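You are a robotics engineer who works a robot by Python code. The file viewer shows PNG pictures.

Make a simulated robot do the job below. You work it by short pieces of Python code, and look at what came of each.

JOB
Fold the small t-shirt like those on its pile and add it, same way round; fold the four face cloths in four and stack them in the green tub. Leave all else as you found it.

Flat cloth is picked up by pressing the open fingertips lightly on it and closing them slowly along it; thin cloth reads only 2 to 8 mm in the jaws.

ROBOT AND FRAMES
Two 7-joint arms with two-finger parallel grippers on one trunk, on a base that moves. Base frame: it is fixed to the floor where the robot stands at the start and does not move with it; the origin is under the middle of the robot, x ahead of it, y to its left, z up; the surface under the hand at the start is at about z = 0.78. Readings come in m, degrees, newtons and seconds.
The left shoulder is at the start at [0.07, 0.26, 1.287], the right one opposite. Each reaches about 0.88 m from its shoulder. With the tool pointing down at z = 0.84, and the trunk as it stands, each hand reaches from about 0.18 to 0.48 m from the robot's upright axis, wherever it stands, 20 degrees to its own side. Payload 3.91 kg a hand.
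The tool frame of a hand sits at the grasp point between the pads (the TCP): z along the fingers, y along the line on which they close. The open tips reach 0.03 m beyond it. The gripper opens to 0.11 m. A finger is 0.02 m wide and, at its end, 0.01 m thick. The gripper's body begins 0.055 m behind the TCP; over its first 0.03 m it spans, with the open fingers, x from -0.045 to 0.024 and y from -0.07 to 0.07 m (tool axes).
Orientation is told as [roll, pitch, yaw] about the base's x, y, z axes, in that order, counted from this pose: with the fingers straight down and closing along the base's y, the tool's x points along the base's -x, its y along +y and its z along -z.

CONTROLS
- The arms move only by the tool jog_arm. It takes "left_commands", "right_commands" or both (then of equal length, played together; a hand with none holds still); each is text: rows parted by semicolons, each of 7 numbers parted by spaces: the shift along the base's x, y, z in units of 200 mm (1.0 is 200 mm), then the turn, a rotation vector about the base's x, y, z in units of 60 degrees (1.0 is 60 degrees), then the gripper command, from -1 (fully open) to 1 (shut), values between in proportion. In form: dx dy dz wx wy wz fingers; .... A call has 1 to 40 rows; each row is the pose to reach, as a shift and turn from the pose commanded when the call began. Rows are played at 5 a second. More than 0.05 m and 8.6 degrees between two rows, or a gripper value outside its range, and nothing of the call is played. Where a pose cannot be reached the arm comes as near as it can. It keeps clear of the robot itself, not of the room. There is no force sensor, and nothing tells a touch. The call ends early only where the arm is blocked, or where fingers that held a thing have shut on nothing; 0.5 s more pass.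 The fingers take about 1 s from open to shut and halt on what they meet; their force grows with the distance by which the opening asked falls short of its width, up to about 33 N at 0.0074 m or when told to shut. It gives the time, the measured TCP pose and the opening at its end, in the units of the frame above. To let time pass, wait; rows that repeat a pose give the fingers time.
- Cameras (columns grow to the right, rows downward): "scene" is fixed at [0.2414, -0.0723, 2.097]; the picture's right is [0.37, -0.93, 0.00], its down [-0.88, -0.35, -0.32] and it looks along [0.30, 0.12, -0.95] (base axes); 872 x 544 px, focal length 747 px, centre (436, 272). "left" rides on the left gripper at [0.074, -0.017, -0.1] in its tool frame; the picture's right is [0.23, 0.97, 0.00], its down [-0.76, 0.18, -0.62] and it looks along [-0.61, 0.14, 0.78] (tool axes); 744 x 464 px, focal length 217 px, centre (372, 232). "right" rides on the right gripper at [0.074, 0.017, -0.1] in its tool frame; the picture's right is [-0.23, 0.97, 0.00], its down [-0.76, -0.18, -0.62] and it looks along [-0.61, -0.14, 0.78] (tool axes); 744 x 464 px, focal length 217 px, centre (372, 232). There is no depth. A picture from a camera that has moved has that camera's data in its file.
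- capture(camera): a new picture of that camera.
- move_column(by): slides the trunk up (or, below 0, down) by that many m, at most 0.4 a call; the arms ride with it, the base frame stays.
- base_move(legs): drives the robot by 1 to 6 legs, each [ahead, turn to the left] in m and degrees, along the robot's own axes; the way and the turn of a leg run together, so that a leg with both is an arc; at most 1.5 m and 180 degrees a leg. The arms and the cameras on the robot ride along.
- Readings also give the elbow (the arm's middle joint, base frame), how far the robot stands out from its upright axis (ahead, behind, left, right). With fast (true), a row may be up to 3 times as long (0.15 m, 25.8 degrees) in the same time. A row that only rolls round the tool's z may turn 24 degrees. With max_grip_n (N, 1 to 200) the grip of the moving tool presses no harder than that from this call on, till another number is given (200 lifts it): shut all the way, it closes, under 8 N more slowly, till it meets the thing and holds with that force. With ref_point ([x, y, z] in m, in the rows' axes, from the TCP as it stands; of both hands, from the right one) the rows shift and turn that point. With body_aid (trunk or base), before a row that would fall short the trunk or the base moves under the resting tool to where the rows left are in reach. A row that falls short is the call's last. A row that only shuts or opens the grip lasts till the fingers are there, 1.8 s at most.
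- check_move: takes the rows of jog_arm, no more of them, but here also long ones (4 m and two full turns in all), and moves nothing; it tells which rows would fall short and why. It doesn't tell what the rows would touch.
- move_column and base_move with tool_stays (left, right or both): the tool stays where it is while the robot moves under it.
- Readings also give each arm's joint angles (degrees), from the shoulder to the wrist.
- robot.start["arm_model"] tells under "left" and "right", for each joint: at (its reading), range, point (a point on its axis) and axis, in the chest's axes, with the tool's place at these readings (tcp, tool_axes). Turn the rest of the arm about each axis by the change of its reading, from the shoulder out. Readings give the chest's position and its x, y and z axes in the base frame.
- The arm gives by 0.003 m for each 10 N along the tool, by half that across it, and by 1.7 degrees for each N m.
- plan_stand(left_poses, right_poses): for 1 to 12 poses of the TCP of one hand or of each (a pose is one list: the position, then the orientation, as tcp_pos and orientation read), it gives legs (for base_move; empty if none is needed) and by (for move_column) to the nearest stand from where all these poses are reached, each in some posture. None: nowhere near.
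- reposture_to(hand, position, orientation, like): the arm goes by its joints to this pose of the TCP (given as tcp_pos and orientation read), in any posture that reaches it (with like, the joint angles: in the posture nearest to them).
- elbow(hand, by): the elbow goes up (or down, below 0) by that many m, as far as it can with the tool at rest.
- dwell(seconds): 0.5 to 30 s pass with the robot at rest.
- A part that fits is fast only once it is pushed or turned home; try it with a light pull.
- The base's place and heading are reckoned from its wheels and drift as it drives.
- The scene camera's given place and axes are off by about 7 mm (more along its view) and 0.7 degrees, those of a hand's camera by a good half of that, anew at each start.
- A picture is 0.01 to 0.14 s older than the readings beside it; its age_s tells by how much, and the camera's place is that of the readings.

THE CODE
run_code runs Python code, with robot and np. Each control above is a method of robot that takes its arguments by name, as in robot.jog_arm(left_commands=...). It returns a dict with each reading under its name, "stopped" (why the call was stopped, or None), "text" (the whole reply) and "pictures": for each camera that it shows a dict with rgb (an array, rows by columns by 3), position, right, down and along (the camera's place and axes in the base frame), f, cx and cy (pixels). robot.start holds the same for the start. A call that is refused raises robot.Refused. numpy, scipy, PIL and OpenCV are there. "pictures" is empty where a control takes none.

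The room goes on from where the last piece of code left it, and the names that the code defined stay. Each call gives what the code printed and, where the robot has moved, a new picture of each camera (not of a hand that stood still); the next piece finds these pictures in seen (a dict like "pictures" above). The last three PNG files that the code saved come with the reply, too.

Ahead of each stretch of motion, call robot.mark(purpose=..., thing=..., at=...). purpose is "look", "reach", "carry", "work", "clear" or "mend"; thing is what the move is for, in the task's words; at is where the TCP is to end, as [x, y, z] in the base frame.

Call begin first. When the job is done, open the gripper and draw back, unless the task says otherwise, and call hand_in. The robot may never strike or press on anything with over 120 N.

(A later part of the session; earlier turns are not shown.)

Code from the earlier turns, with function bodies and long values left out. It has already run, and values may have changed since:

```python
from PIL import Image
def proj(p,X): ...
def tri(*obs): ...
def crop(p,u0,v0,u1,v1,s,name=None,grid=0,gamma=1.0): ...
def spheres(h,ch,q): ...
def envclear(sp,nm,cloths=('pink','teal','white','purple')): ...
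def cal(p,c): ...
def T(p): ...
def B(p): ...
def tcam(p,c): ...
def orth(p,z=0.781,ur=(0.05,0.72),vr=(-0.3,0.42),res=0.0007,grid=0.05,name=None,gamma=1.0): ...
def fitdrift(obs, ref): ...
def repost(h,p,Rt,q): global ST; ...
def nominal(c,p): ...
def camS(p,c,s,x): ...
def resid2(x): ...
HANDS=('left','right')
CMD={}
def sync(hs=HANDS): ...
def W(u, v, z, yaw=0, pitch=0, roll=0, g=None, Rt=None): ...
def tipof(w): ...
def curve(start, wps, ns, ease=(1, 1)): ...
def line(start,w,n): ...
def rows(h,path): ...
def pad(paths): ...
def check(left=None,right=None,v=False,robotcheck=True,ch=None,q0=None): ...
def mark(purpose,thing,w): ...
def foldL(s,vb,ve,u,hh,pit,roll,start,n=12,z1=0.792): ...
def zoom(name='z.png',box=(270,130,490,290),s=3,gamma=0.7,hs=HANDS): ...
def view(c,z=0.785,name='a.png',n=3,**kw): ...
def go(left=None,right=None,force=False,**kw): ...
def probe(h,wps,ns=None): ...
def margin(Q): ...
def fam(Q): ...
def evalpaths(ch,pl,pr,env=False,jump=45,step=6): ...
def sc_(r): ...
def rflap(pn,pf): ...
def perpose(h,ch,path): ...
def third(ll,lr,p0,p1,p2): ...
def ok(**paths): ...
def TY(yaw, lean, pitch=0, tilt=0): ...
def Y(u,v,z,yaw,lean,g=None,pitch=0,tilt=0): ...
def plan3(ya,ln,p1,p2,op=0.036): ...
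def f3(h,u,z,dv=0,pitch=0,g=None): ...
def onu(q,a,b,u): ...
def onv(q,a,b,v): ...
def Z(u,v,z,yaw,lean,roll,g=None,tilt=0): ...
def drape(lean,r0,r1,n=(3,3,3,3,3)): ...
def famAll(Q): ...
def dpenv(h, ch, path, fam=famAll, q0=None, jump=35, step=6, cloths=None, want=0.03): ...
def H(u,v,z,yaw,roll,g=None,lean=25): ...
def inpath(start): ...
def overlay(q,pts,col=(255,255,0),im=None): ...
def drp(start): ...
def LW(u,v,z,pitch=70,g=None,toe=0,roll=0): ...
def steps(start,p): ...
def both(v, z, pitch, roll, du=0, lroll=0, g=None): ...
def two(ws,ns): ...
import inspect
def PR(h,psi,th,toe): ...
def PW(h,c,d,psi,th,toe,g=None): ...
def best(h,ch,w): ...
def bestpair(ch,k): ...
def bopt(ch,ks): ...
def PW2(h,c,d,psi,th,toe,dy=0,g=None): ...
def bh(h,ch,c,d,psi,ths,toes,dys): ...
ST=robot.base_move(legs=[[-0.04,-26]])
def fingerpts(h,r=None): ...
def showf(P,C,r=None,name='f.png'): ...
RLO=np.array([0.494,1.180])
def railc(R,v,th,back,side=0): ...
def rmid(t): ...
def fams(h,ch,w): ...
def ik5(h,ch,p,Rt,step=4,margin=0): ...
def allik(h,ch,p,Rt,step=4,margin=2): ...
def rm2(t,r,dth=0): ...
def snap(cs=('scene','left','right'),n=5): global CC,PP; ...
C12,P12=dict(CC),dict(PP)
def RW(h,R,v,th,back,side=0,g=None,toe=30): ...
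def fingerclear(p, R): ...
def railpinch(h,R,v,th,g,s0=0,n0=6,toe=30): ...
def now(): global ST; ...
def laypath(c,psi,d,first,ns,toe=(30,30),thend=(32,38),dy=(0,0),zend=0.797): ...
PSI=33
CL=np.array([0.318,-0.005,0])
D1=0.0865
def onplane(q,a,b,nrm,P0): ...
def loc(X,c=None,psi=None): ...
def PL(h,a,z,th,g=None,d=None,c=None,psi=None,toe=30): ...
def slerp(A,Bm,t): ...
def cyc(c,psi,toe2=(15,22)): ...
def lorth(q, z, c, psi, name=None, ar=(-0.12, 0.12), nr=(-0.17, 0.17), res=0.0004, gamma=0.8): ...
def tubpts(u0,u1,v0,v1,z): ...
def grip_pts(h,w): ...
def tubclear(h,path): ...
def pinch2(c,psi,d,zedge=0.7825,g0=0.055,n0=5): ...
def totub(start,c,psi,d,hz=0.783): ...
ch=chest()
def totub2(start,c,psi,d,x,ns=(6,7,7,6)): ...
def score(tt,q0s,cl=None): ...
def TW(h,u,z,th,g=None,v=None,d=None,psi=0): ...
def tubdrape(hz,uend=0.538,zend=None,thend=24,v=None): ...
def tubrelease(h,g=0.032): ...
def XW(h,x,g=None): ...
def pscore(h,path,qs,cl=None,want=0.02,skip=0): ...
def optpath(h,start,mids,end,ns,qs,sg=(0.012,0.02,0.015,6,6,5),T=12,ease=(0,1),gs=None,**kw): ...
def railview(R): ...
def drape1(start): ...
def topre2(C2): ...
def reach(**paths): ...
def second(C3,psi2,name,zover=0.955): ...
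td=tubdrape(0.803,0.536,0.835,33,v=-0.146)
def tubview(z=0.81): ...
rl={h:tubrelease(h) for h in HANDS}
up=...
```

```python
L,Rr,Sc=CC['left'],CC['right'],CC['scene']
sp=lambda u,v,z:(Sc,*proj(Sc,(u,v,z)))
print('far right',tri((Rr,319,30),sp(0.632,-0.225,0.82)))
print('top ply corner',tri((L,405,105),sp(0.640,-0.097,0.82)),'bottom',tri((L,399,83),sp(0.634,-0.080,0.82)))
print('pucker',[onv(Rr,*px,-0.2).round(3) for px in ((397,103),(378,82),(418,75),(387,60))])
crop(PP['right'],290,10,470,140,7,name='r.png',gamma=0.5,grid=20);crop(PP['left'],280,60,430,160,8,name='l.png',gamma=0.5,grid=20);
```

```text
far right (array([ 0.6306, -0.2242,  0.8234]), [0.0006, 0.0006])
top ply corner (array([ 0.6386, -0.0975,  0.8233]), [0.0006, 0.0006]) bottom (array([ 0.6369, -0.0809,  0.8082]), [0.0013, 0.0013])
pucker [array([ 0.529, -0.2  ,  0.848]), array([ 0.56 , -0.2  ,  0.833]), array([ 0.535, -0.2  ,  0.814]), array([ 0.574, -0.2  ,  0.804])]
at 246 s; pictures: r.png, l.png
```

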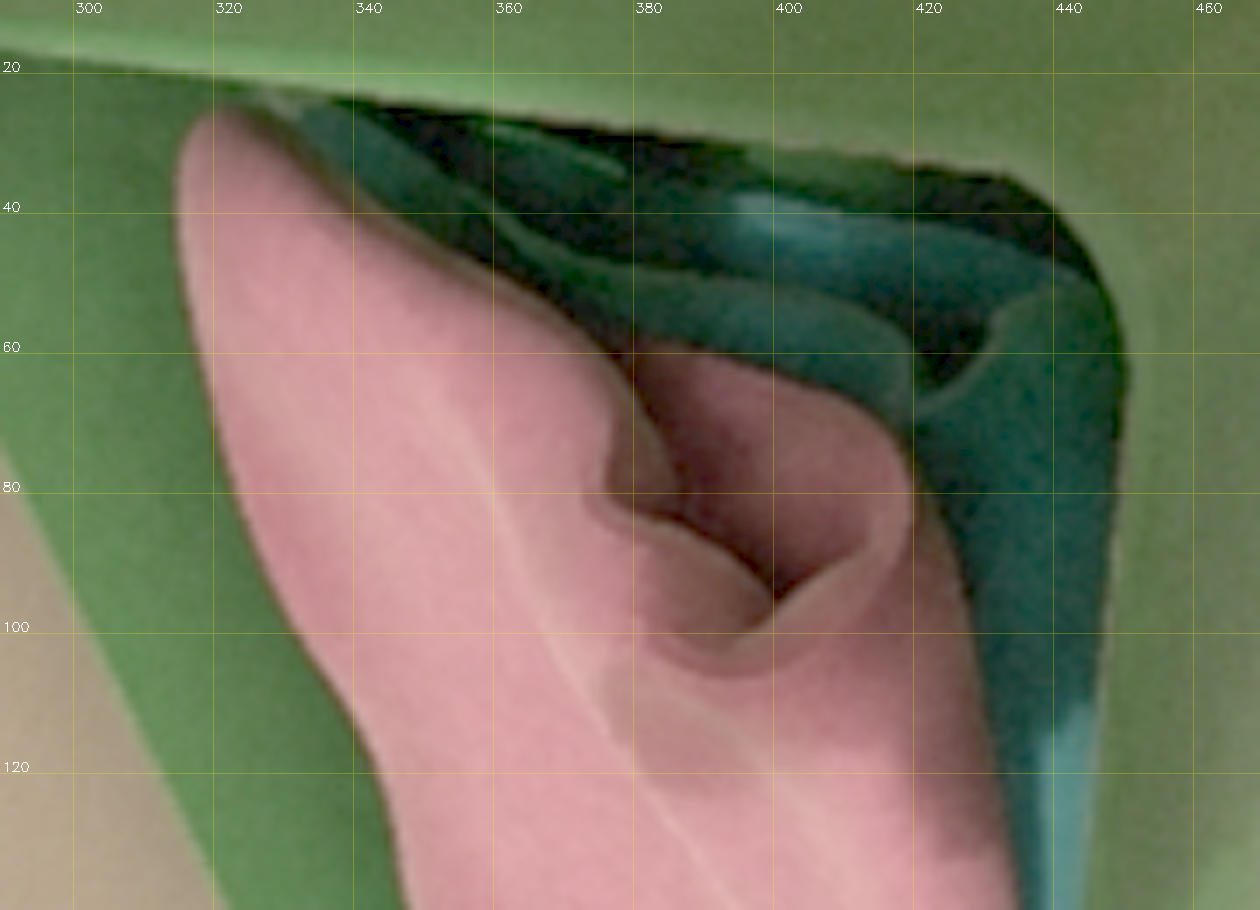

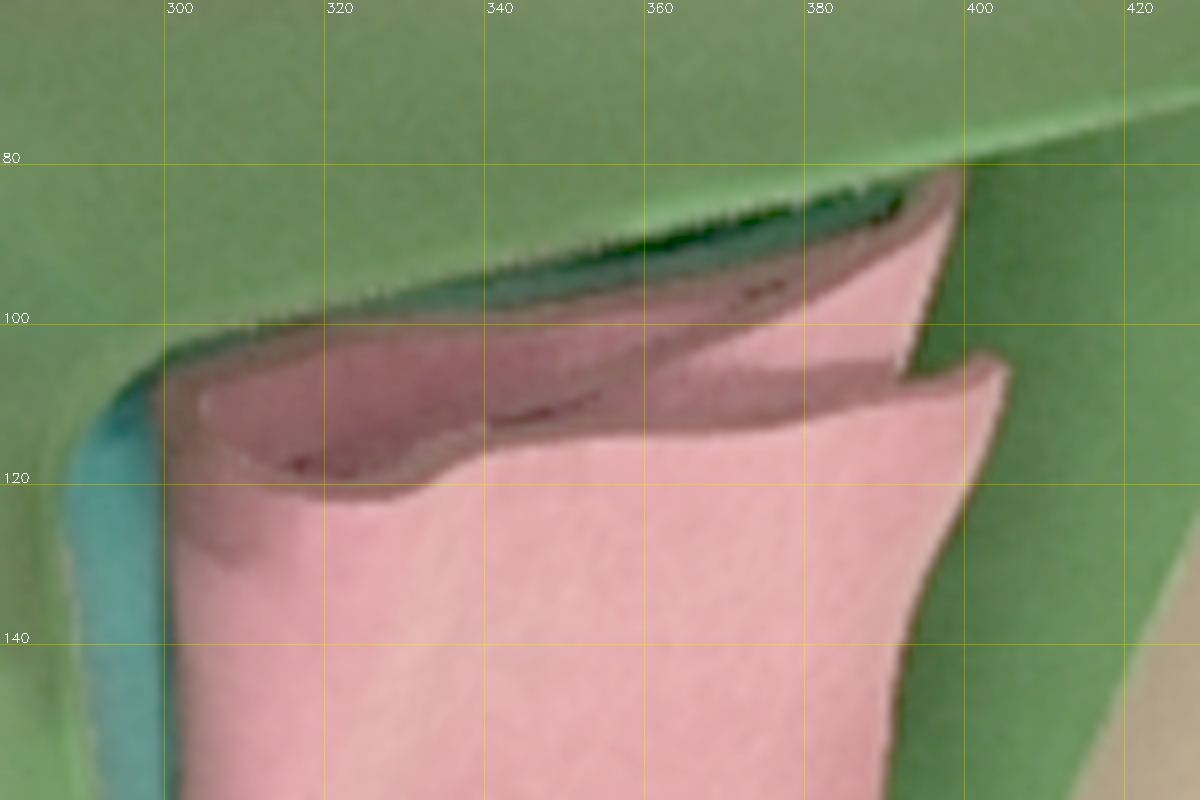

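```python
nd=curve(CMD['right'],[XW('right',(0.548,-0.222,0.872,0,24,-2),0.004),XW('right',(0.562,-0.226,0.818,0,20,-3)),XW('right',(0.592,-0.221,0.815,0,21,-3)),XW('right',(0.62,-0.213,0.815,0,22,-3))],[7,5,4,5])
nu=curve(nd[-1],[XW('right',(0.612,-0.219,0.835,0,24,-1)),XW('right',(0.545,-0.2,0.912,0,44,18),0.03)],[3,6])
Q=check(None,nd+nu);print(tubclear('right',nd+nu))
```

```text
right 30 rows, step 0.024 7.0 margin 19 env (-0.008, 'railLo', 'j5', 6) end [  86.   34. -125.   95.  -10.  -29.   39.]
arms (0.065, 'body', 'j5', 20)
every row is in reach
[0.045 0.045 0.044 0.044 0.036 0.027 0.019 0.011 0.007 0.006 0.005 0.005 0.006 0.007 0.008 0.01  0.012 0.014 0.016 0.017 0.018 0.016 0.014 0.012
 0.013 0.017 0.029 0.041 0.051 0.053]
at 246 s; pictures: scene
```

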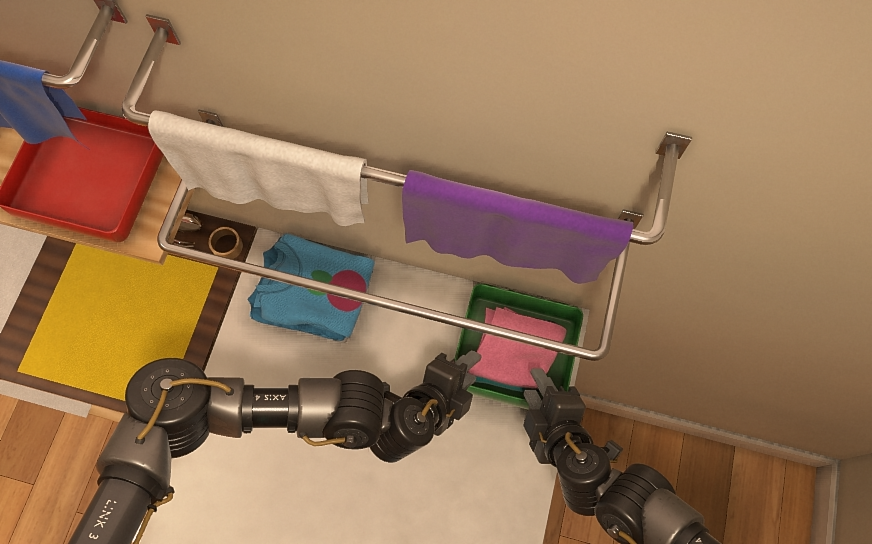

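```python
def railworst(h,path,dq=35,Q=None):
    o=[]
    for w,q in zip(path,Q):
        A=allik(h,ch,w[0],w[1],step=6,margin=0);A=A[np.abs(A-q).max(1)<dq]
        e=[]
        for a in A[::2]:
            sp_,nm=spheres(h,ch,a);c,r_=sp_[:,:3],sp_[:,3]
            d1=np.hypot(c[:,0]-0.494,c[:,2]-1.18)-0.007-r_;d2=np.hypot(c[:,0]-0.573,c[:,2]-1.38)-0.007-r_
            e.append(min(d1.min(),d2.min()))
        o.append(min(e))
    return np.round(o,3)
nd=curve(CMD['right'],[XW('right',(0.548,-0.221,0.868,0,38,0),0.004),XW('right',(0.564,-0.225,0.82,0,29,-2)),XW('right',(0.592,-0.221,0.817,0,30,-2)),XW('right',(0.618,-0.213,0.817,0,31,-2))],[6,5,4,5])
nu=curve(nd[-1],[XW('right',(0.611,-0.219,0.836,0,35,0)),XW('right',(0.545,-0.2,0.912,0,50,18),0.03)],[3,6])
Q=check(None,nd+nu);print(tubclear('right',nd+nu));print(railworst('right',nd+nu,Q=Q['right']))
```

```text
right 29 rows, step 0.023 5.9 margin 19 env (0.016, 'tub', 'body', 19) end [  84.   34. -127.   97.   -0.  -35.   32.]
arms (0.067, 'body', 'j6', 11)
every row is in reach
[0.044 0.042 0.041 0.034 0.023 0.014 0.009 0.008 0.007 0.006 0.006 0.006 0.007 0.006 0.005 0.007 0.007 0.008 0.009 0.01  0.009 0.012 0.012 0.013
 0.017 0.027 0.04  0.049 0.052]
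[0.101 0.09  0.073 0.061 0.051 0.045 0.043 0.043 0.044 0.046 0.046 0.044 0.043 0.042 0.041 0.039 0.038 0.037 0.036 0.036 0.036 0.035 0.034 0.037
 0.04  0.052 0.066 0.08  0.089]
at 246 s; pictures: scene
```

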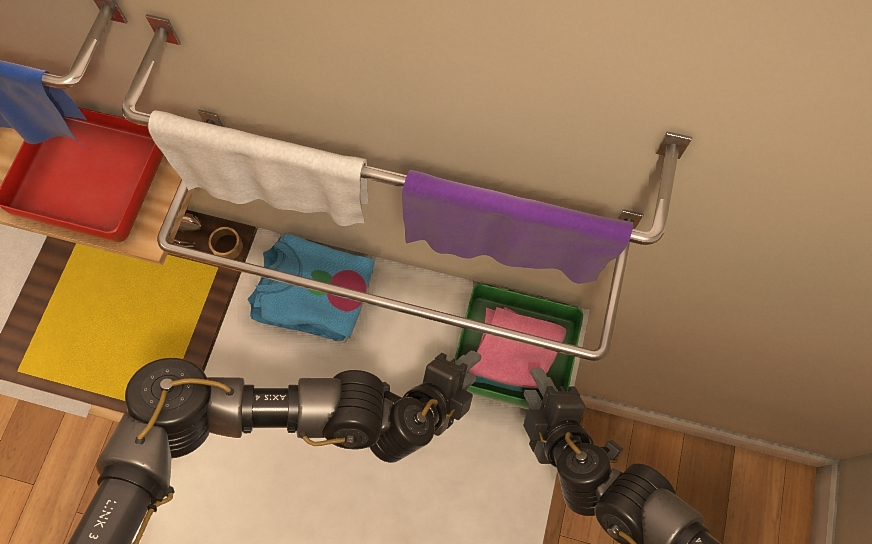

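```python
nd=curve(CMD['right'],[XW('right',(0.548,-0.221,0.868,0,36,0),0.004),XW('right',(0.564,-0.225,0.82,0,27,-2)),XW('right',(0.592,-0.221,0.817,0,27,-2)),XW('right',(0.618,-0.213,0.817,0,28,-2))],[6,5,4,5])
Q=check(None,nd,robotcheck=False);print(tubclear('right',nd).min(),railworst('right',nd,Q=Q['right']).min())
mark('mend','pink face cloth',nd[-1])
r=go(None,nd);snap(n=3);tubview(0.82)
```

```text
right 20 rows, step 0.015 6.1 margin 20 env (0.021, 'tub', 'body', 18) end [  79.    8. -126.   48.  -37.   -8.   50.]
arms (0.067, 'body', 'j6', 9)
0.006 0.031
right tip [ 0.6186 -0.2127  0.8165] err mm [ 0.6  0.4 -0.5] deg [-0.1  0.1 -0.2] gap 0.0037 [74.5, 9.7, -111.4, 45.2, -42.0, -14.3, 38.6]
t 250.8 chest z 1.3005
at 251 s; pictures: scene, right, h.png, t1.png
```

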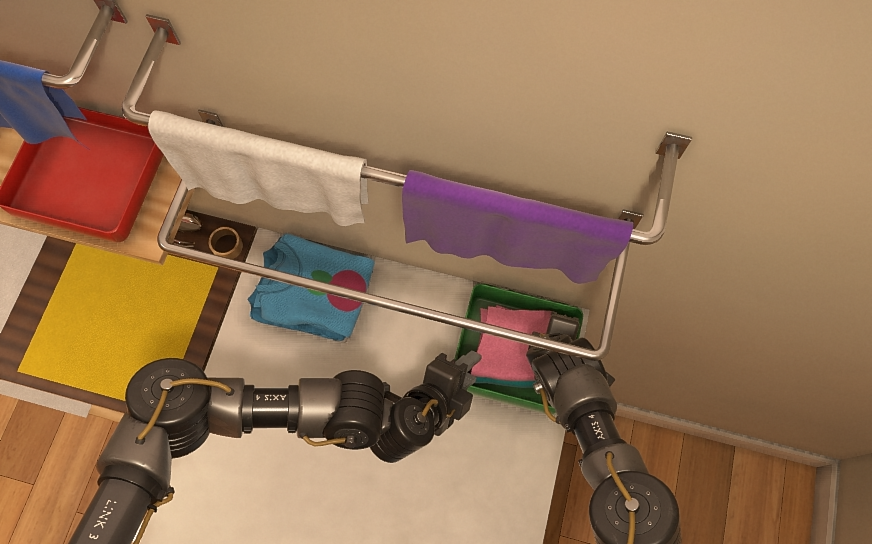

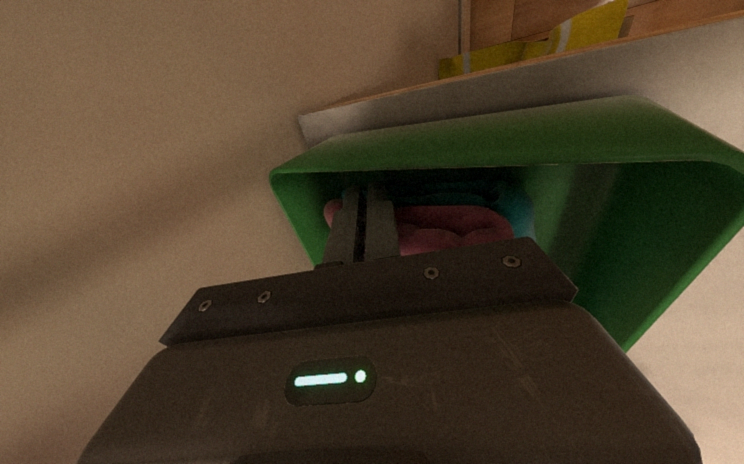

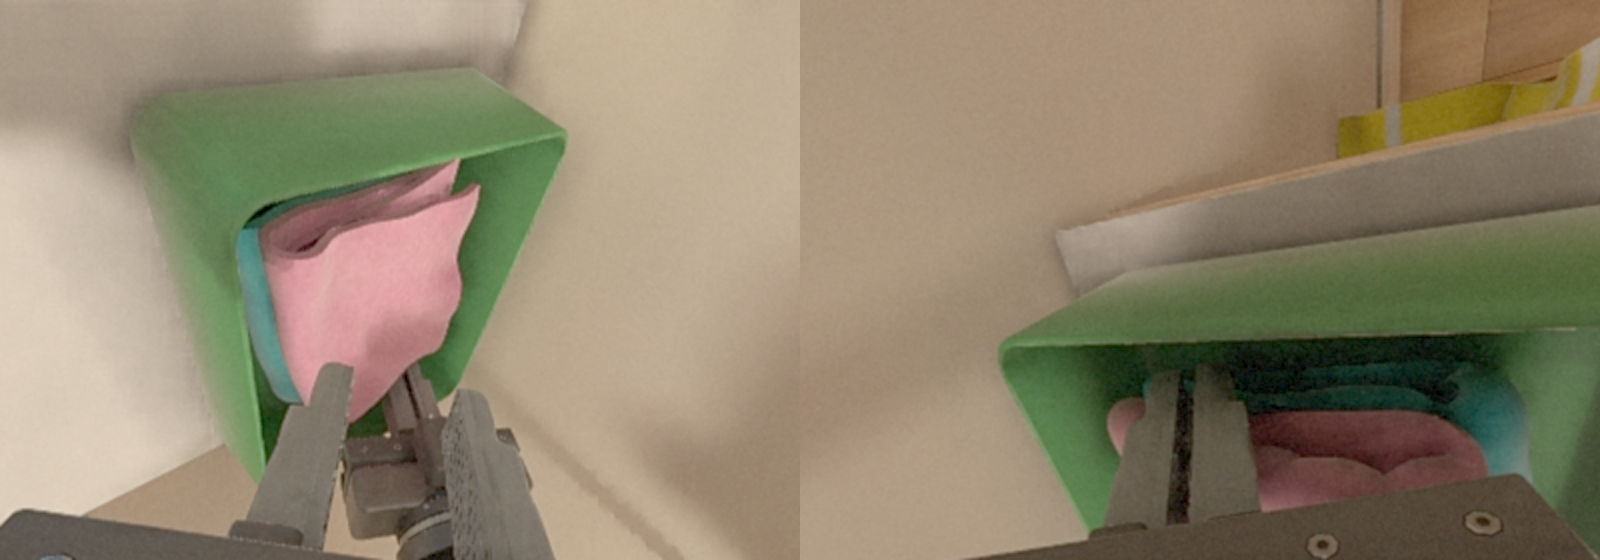

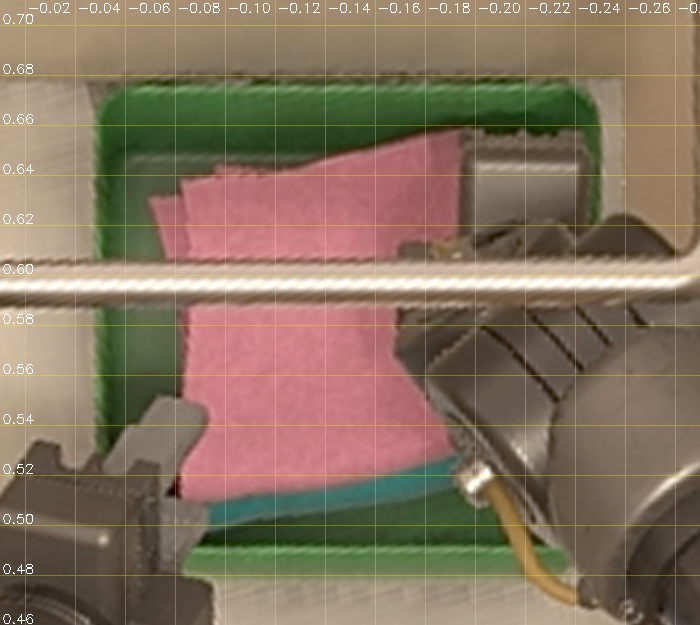

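```python
nu=curve(CMD['right'],[XW('right',(0.616,-0.224,0.821,0,28,-1)),XW('right',(0.605,-0.224,0.85,0,36,2)),XW('right',(0.505,-0.19,0.925,0,52,24),0.035)],[3,3,7])
Q=check(None,nu,robotcheck=False);print(tubclear('right',nu).min(),railworst('right',nu,Q=Q['right']).min())
mark('clear','pink face cloth',nu[-1])
r=go(None,nu);snap(n=4);tubview(0.82)
crop(PP['right'],290,0,500,200,5,name='r.png',gamma=0.5,grid=20);
```

```text
right 13 rows, step 0.024 5.2 margin 31 env (0.022, 'tub', 'body', 0) end [  70.   44. -108.  105.   -0.  -34.   14.]
arms (0.077, 'body', 'j6', 0)
0.007 0.026
right tip [ 0.5051 -0.1901  0.9246] err mm [ 0.1 -0.1 -0.5] deg [ 0.2 -0.  -0.2] gap 0.0347 [76.7, 42.3, -117.8, 104.7, 4.5, -34.5, 18.1]
t 253.9 chest z 1.299
at 254 s; pictures: scene, right, h.png, t1.png, r.png
```

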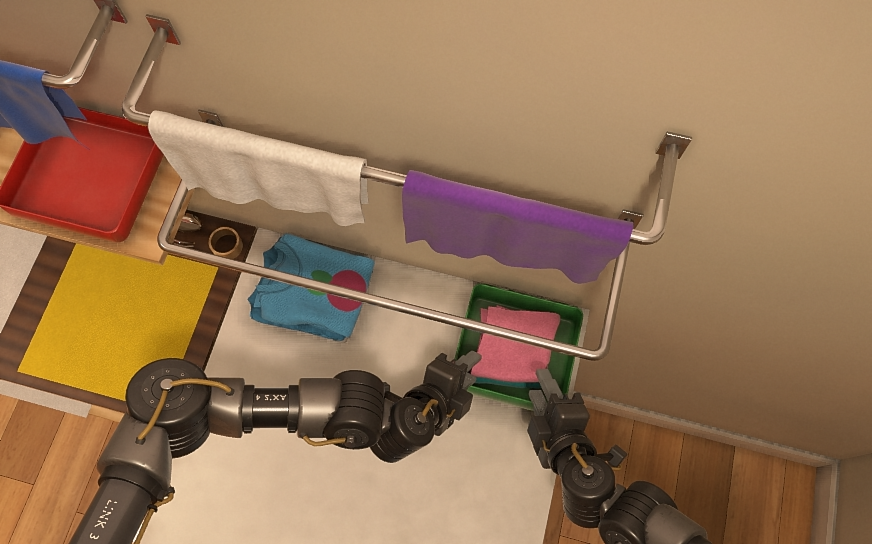

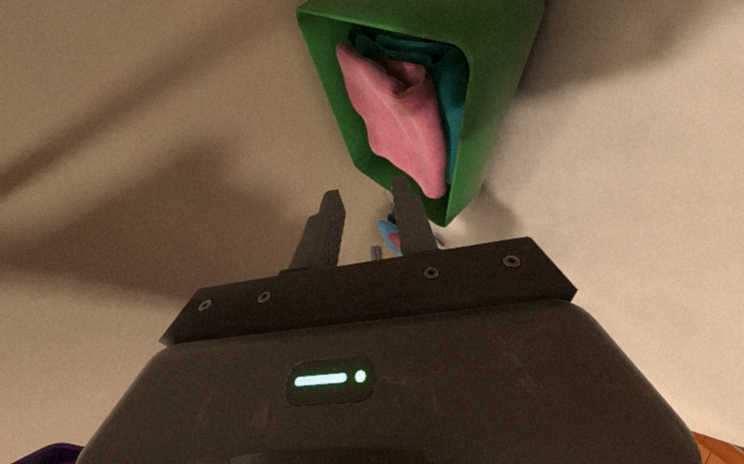

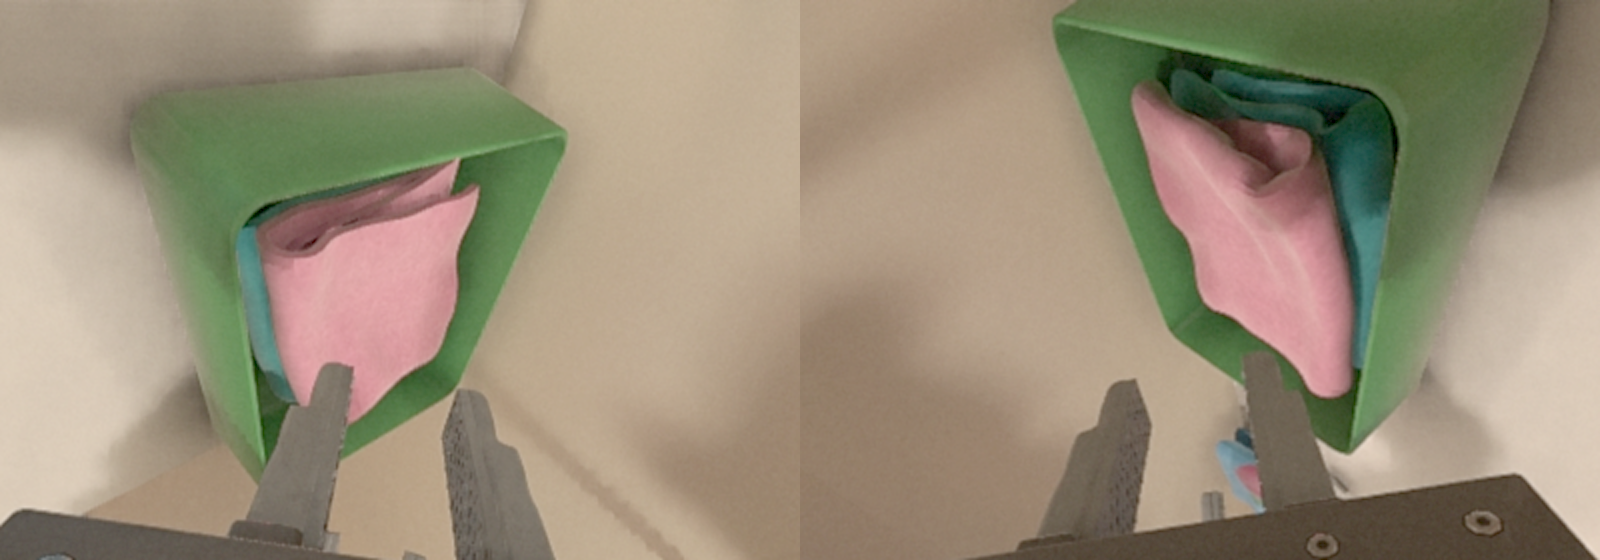

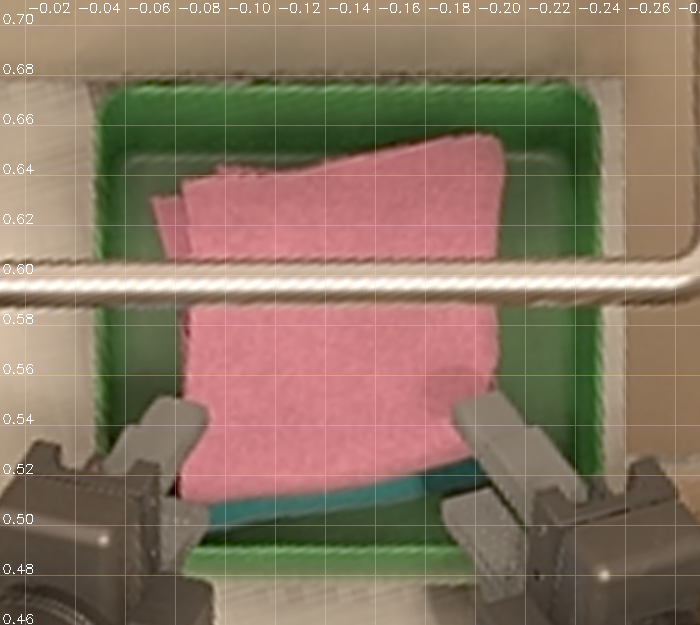

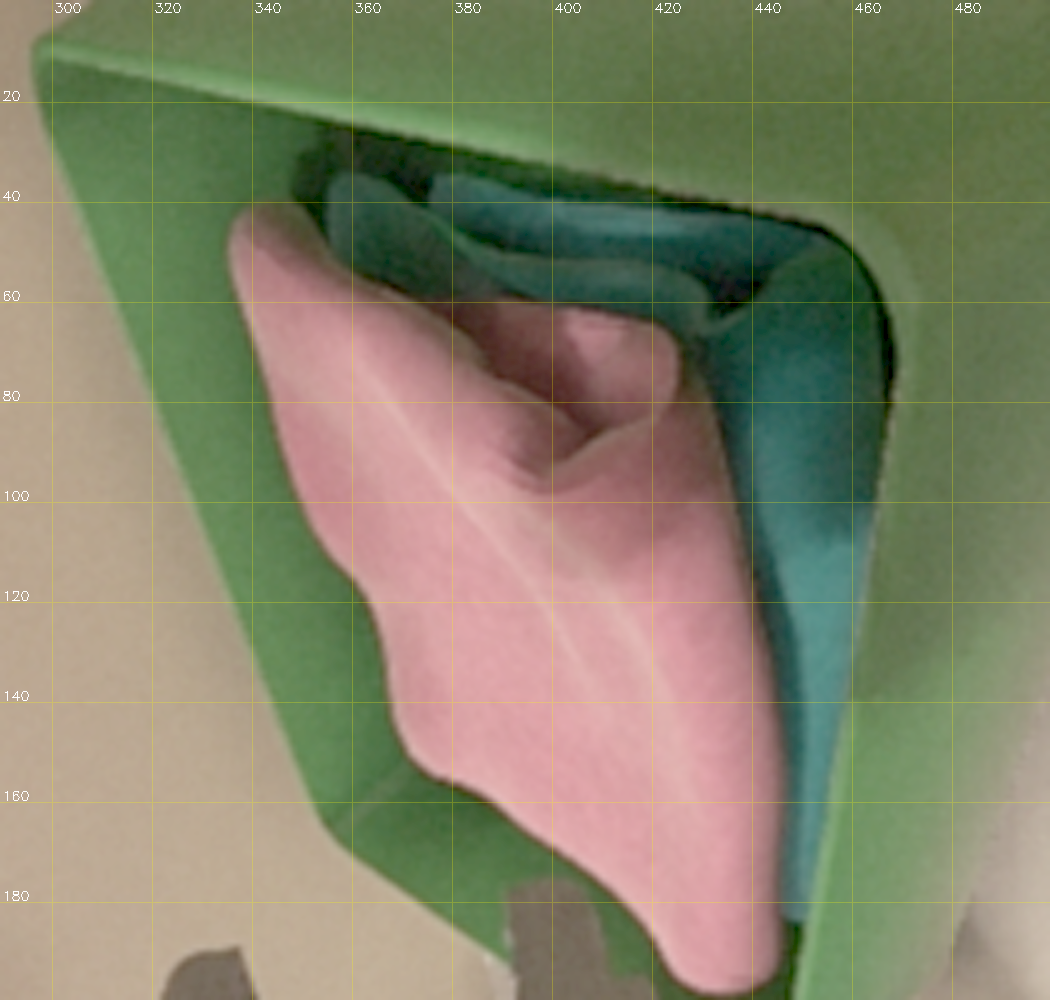

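```python
RHI=np.array([0.573,1.380])
src=inspect.getsource(envclear)
src=src.replace("box([0.483,-0.255,1.179],[0.499,0.36,1.195])","box([0.486,-0.255,1.172],[0.502,0.36,1.188])").replace("box([0.561,-0.255,1.377],[0.577,0.36,1.393])","box([0.565,-0.255,1.372],[0.581,0.36,1.388])").replace("box([0.49,-0.268,0.78],[0.68,-0.05,0.835])","box([0.484,-0.246,0.78],[0.665,-0.049,0.848])").replace("box([0.483,v-0.008,1.179],[0.69,v+0.008,1.195])","box([0.486,v-0.008,1.172],[0.69,v+0.008,1.188])")
exec(src)
prk={'left':RW('left',RHI,-0.007,74,0.04,g=0.06,toe=30),'right':RW('right',RHI,-0.180,64,0.04,g=0.046,toe=30)}
pp={}
pp['left'],mL=optpath('left',CMD['left'],[(0.448,-0.03,1.04,0,58,30),(0.445,-0.007,1.18,0,62,32),(0.48,-0.007,1.32,0,68,30)],prk['left'],[8,6,6,7],ST['left_joint angles'],want=0.025,ease=(1,1),T=15)
pp['right'],mR=optpath('right',CMD['right'],[(0.448,-0.18,1.04,0,56,32),(0.445,-0.18,1.18,0,58,36),(0.48,-0.18,1.32,0,60,33)],prk['right'],[8,6,6,7],ST['right_joint angles'],want=0.025,ease=(1,1),T=15)
Q=check(pp['left'],pp['right']);print([fingerclear(pp[h],RLO).min() for h in HANDS])
```

```text
left first 23 (6, 15, (0.013, 'purple', 'finger'))
left best 21 (5, 16, (0.013, 'purple', 'finger')) [[0.448, -0.029, 1.039, 0.0, 58.0, 28.73], [0.451, -0.005, 1.18, 1.836, 62.0, 32.958], [0.469, 0.001, 1.32, 0.095, 67.015, 30.0]] [ 139.   20. -125.  109.  -20.  -29.   67.]
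right first 39 (6, 14, (0.01, 'purple', 'finger'))
right best 35 (6, 18, (0.01, 'purple', 'finger')) [[0.455, -0.189, 1.043, -5.069, 52.438, 32.0], [0.451, -0.184, 1.167, 5.0, 60.64, 39.323], [0.46, -0.18, 1.326, 2.363, 58.327, 34.183]] [ 141.   40. -125.  108.  -24.   -6.   57.]
left 27 rows, step 0.026 2.5 margin 16 env (0.013, 'purple', 'finger', 26) end [ 139.   20. -125.  109.  -20.  -28.   67.]
right 27 rows, step 0.031 4.4 margin 18 env (0.01, 'purple', 'finger', 26) end [ 141.   40. -125.  108.  -24.   -6.   57.]
arms (0.092, 'finger', 'finger', 0)
every row is in reach
[np.float64(0.0271), np.float64(0.0244)]
at 254 s; pictures: scene
```

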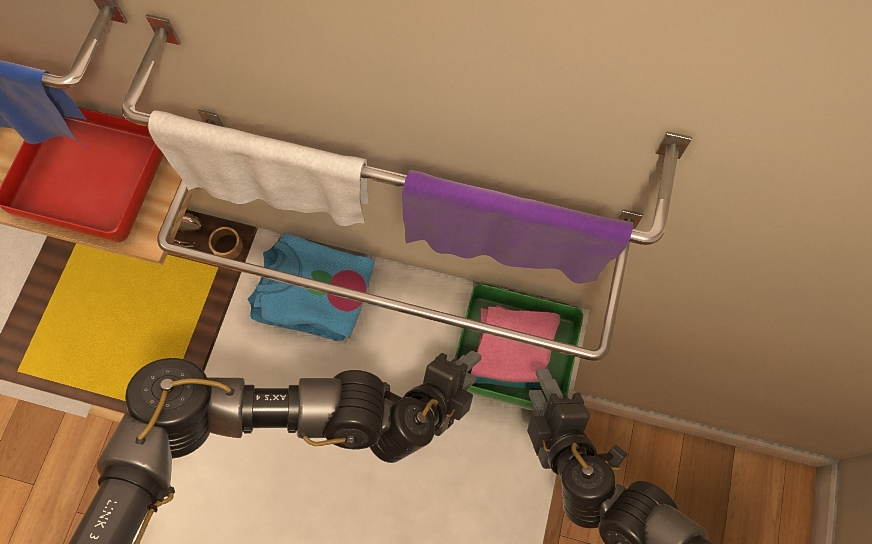

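```python
pp={'left':curve(CMD['left'],[XW('left',x) for x in [(0.448,-0.029,1.04,0,57,29),(0.447,-0.007,1.18,0,62,33),(0.472,-0.005,1.32,0,68,31)]]+[prk['left']],[8,6,6,7]),
    'right':curve(CMD['right'],[XW('right',x) for x in [(0.452,-0.186,1.04,0,54,33),(0.448,-0.183,1.17,2,58,39),(0.467,-0.18,1.322,1,60,34)]]+[prk['right']],[8,6,6,7])}
Q=check(pp['left'],pp['right'],robotcheck=False)
print([min(np.hypot(grip_pts(h,w)[:,0]-RLO[0],grip_pts(h,w)[:,2]-RLO[1]).min() for w in pp[h]).round(3) for h in HANDS])
mark('reach','purple face cloth',prk['right'])
r=go(pp['left'],pp['right']);snap(n=4);railview(RHI)
```

```text
left 27 rows, step 0.026 2.4 margin 16 env (0.013, 'purple', 'finger', 26) end [ 139.   20. -125.  109.  -20.  -28.   67.]
right 27 rows, step 0.029 1.9 margin 16 env (0.01, 'purple', 'finger', 26) end [ 141.   40. -125.  108.  -24.   -6.   57.]
arms (0.092, 'finger', 'finger', 0)
[np.float64(0.029), np.float64(0.027)]
left tip [ 0.5347 -0.007   1.391 ] err mm [0.2 0.1 0.1] deg [ 0.1  0.2 -0.2] gap 0.0601 [112.6, 26.7, -83.3, 107.4, -49.4, -34.3, 51.3]
right tip [ 0.5372 -0.1801  1.3976] err mm [ 0.1 -0.1  0.2] deg [-0.1  0.1  0. ] gap 0.0447 [130.2, 43.7, -105.6, 106.8, -37.4, -7.9, 51.7]
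t 259.8 chest z 1.2997
at 260 s; pictures: scene, right, left, rail.png
```

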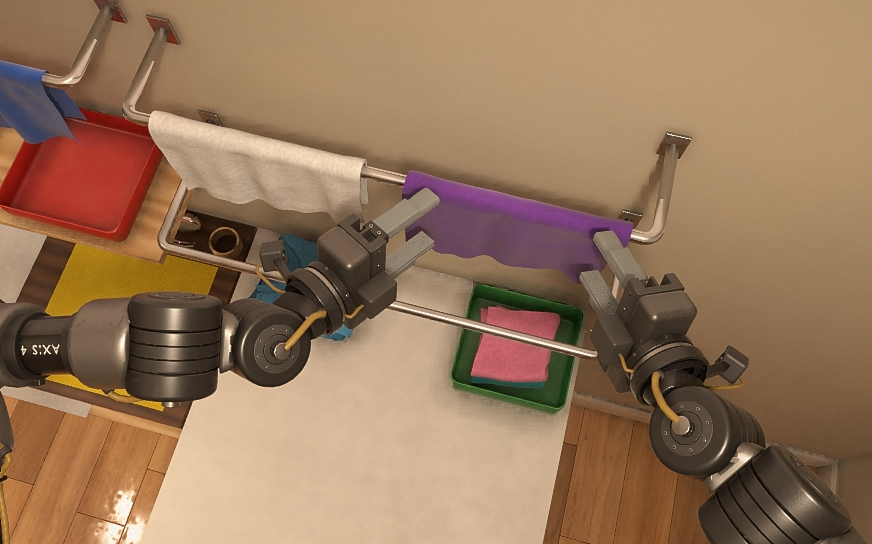

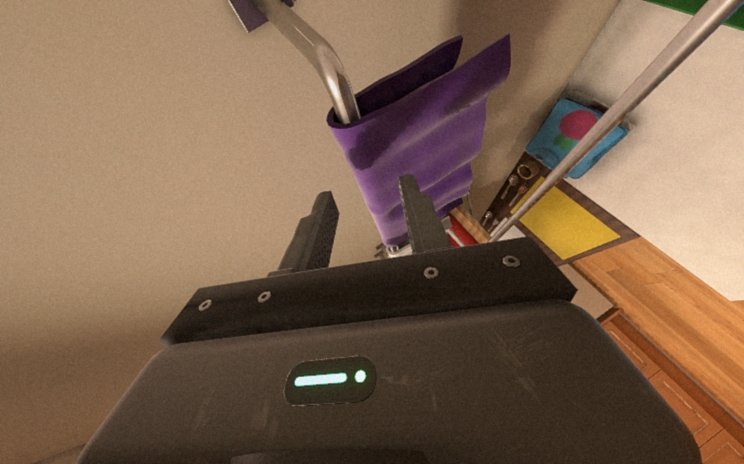

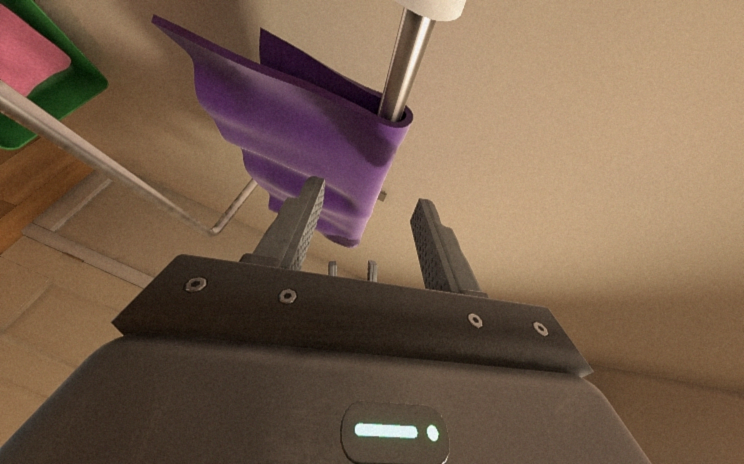

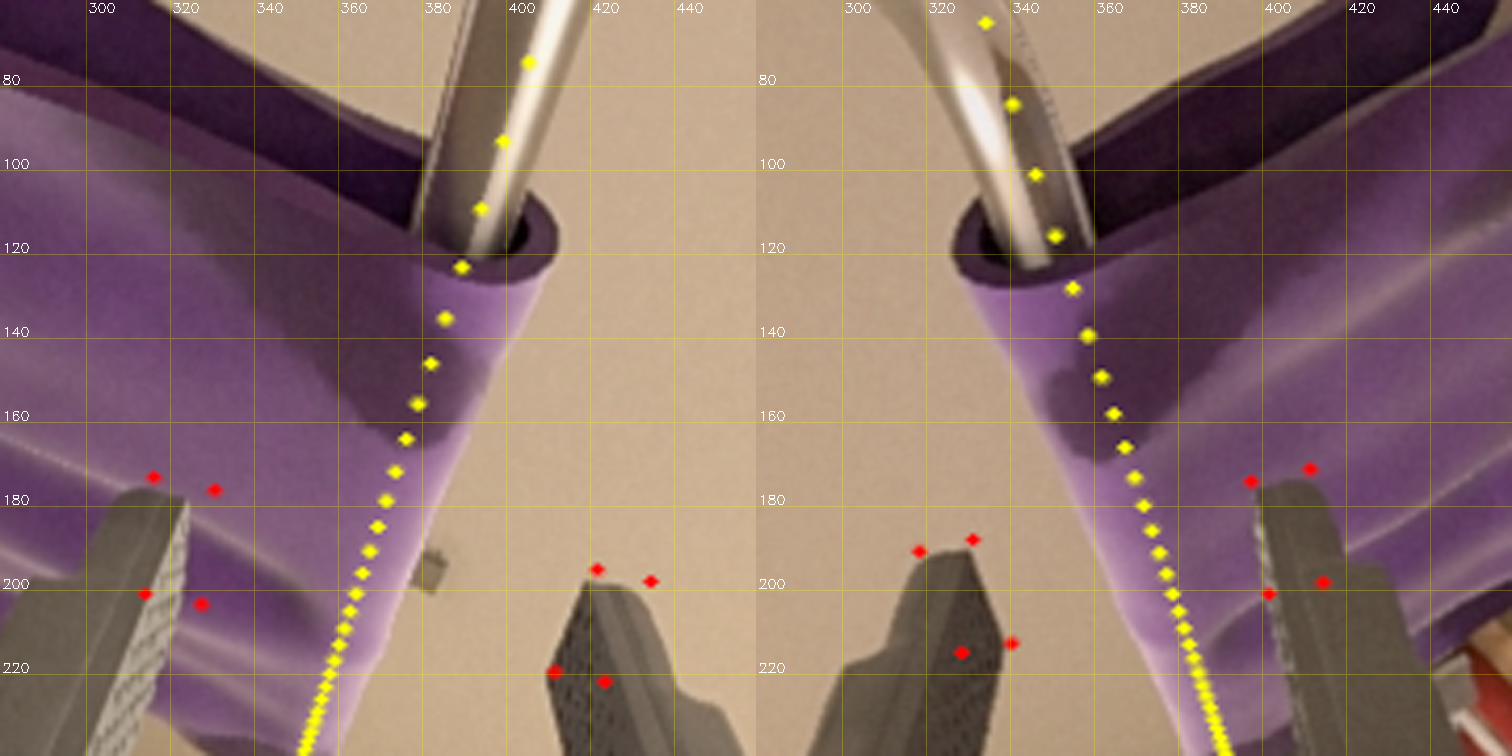

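```python
C14=dict(CC);L,Rr=CC['left'],CC['right']
print('L front',tri((L,153,16),(C12['left'],522,116)),'L back',tri((L,261,28),(C12['left'],581,129)))
print('R front',tri((Rr,510,34),(C12['right'],228,132)),'R back',tri((Rr,462,37),(C12['right'],194,132)))
pL=railpinch('left',RHI,-0.008,74,0.06);pR=railpinch('right',RHI,-0.180,64,0.045,0.0012)
print(fingerclear(pL[:6],RHI),fingerclear(pR[:6],RHI))
mark('reach','purple face cloth',pR[8])
r=go(pL,pR,max_grip_n=9);print(r['stopped'])
zoom(box=(250,100,500,290),s=3)
```

```text
L front (array([0.5554, 0.0322, 1.2454]), [0.0007, 0.0007]) L back (array([0.5859, 0.0307, 1.2876]), [0.0005, 0.0005])
R front (array([ 0.568 , -0.2012,  1.2558]), [0.0004, 0.0004]) R back (array([ 0.5884, -0.2032,  1.2793]), [0.0007, 0.0007])
[0.0437 0.0382 0.0327 0.0301 0.03   0.03  ] [0.0391 0.0326 0.0257 0.0219 0.0215 0.0213]
left tip [ 0.5534 -0.0075  1.3852] err mm [-0.3  0.6 -0.4] deg [-0.2  0.  -0.1] gap 0.0103 [111.0, 26.4, -84.3, 104.2, -45.5, -33.8, 47.0]
right tip [ 0.5559 -0.18    1.3898] err mm [ 0.3 -0.1 -0.1] deg [ 0.1 -0.3  0. ] gap 0.0058 [127.2, 42.9, -105.0, 103.7, -35.9, -8.1, 48.8]
t 267.2 chest z 1.2998
None
at 267 s; pictures: scene, right, left, z.png
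```

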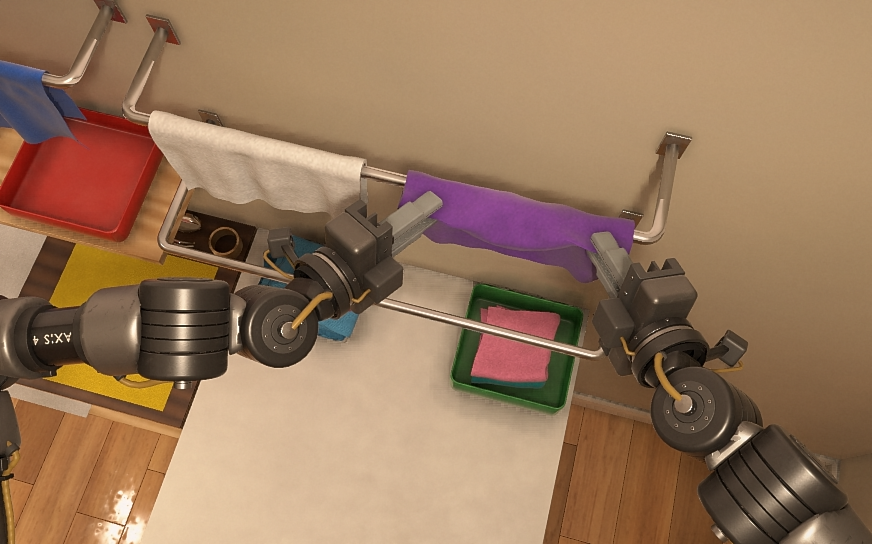

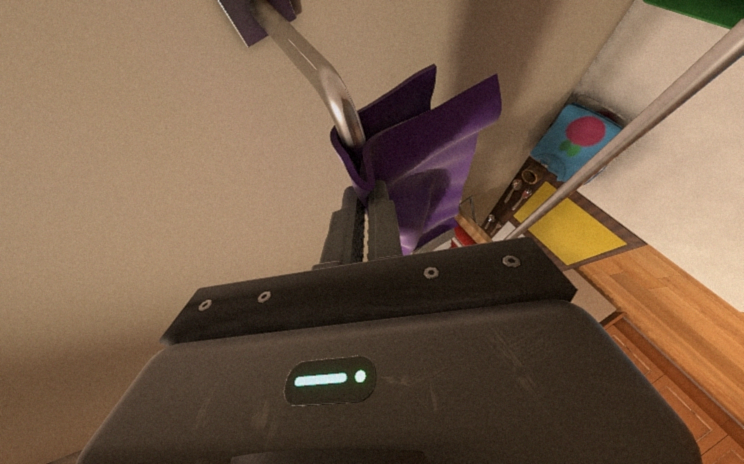

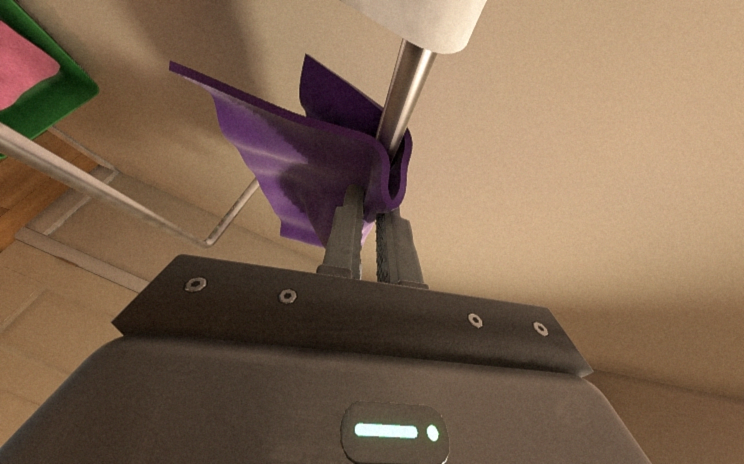

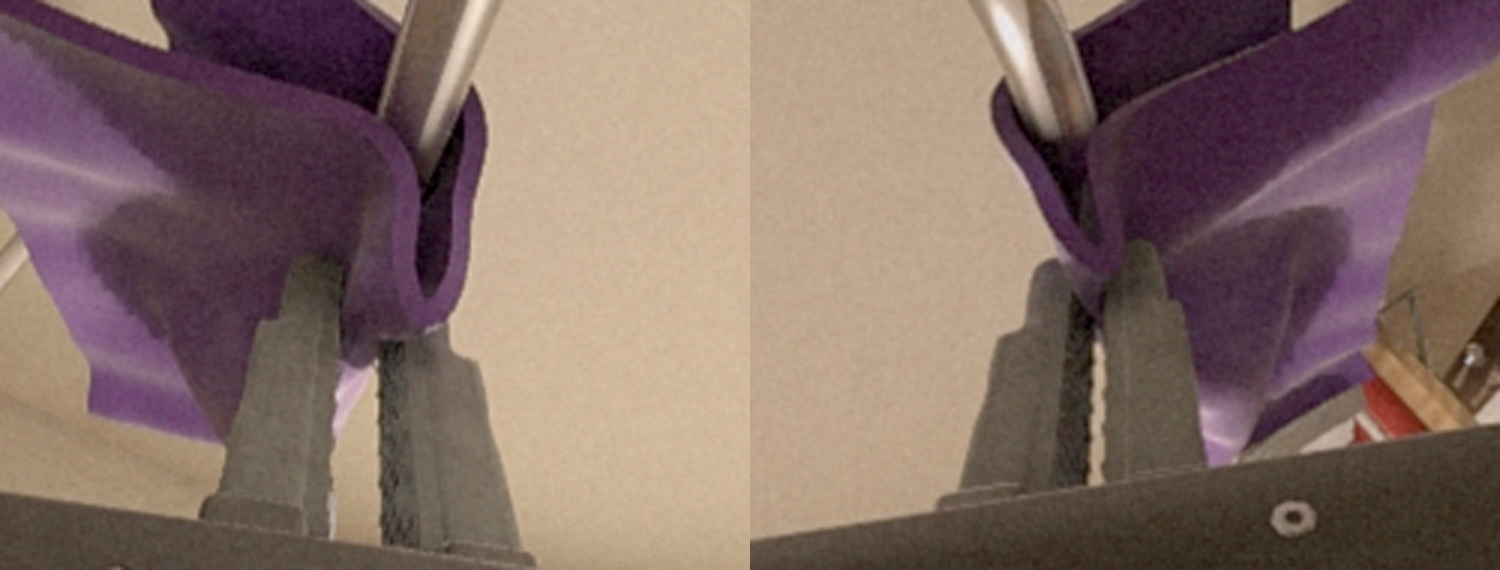

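```python
CLOTHS=['white']
toe_={'left':32,'right':35}
p={h:curve(CMD[h],[PW(h,(0.475,-0.094,1.372),D1,0,58,toe_[h]),PW(h,(0.438,-0.094,1.285),D1,0,52,toe_[h]),PW(h,(0.432,-0.09,1.16),D1,0,52,toe_[h]),PW(h,(0.43,-0.075,1.05),D1,5,52,toe_[h]-1),PW(h,(0.412,-0.015,0.972),D1,21,50,30),PL(h,0.088,0.915,48)],[7,5,5,5,5,6]) for h in HANDS}
pd=drape1({h:p[h][-1] for h in HANDS})
Q=check(p['left']+pd['left'],p['right']+pd['right'])
for h in HANDS: print(margin(Q[h]).round(0).astype(int).tolist())
print([min(np.hypot(grip_pts(h,w)[:,0]-RLO[0],grip_pts(h,w)[:,2]-RLO[1]).min() for w in p[h]).round(3) for h in HANDS])
```

```text
left 48 rows, step 0.026 4.0 margin 14 env (0.012, 'railHi', 'finger', 0) end [  58.   13. -127.  120.  -26.  -92.   91.]
right 48 rows, step 0.027 3.1 margin 13 env (0.011, 'railHi', 'finger', 0) end [  67.   36. -124.  100.   -0.   -6.    3.]
arms (0.16, 'finger', 'finger', 0)
every row is in reach
[39, 38, 37, 35, 33, 32, 31, 29, 27, 24, 22, 20, 19, 18, 17, 16, 16, 16, 16, 17, 17, 18, 17, 17, 16, 15, 14, 14, 14, 14, 14, 15, 15, 15, 16, 17, 18, 19, 20, 21, 20, 20, 20, 19, 19, 20, 20, 20]
[36, 33, 29, 26, 26, 25, 24, 23, 22, 20, 18, 16, 15, 14, 13, 13, 13, 13, 15, 16, 18, 21, 22, 22, 23, 23, 23, 23, 23, 23, 23, 23, 23, 23, 22, 22, 23, 23, 23, 22, 22, 22, 22, 22, 22, 23, 23, 23]
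[np.float64(0.049), np.float64(0.049)]
at 269 s; pictures: scene
```

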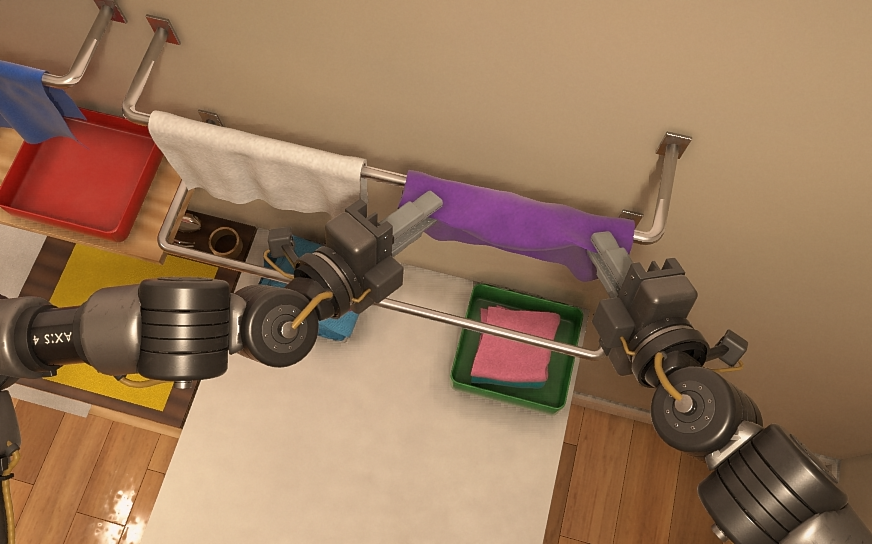

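```python
mark('carry','purple face cloth',p['right'][-1])
r=go(p['left'],p['right'],max_grip_n=25)
assert all(0.003<r[h+'_finger_gap']<0.009 for h in HANDS)
zoom('hang.png',box=(200,0,560,280),s=2)
mark('work','purple face cloth',pd['right'][-1])
r=go(pd['left'],pd['right']);snap(n=2)
lorth(CC['scene'],0.786,CL,PSI,'d.png')
Image.fromarray(np.hstack([crop(PP[c],200,50,560,280,2,gamma=0.7) for c in HANDS])).save('h.png')
```

```text
left tip [0.3449 0.1154 0.9145] err mm [ 0.2 -0.1 -0.5] deg [ 0.3 -0.1 -0.2] gap 0.0052 [38.2, 29.7, -71.1, 128.8, -69.5, -95.8, 73.6]
right tip [ 0.4396 -0.0294  0.9144] err mm [ 0.7  0.3 -0.6] deg [-0.2 -0.2  0.1] gap 0.0048 [77.9, 28.6, -117.3, 95.3, -3.6, -3.5, 9.9]
t 276.3 chest z 1.2997
left tip [0.2327 0.0431 0.7968] err mm [ 0.2  0.4 -0.2] deg [ 0.4 -0.3  0.2] gap 0.0052 [43.4, 16.9, -103.1, 117.8, -67.0, -94.9, 106.8]
right tip [ 0.3265 -0.1022  0.7966] err mm [-0.   0.3 -0.5] deg [ 0.2 -0.1  0. ] gap 0.0048 [67.1, 35.7, -124.4, 100.1, 0.5, -6.0, 2.7]
t 279.7 chest z 1.2994
at 280 s; pictures: scene, right, left, hang.png, d.png, h.png
```

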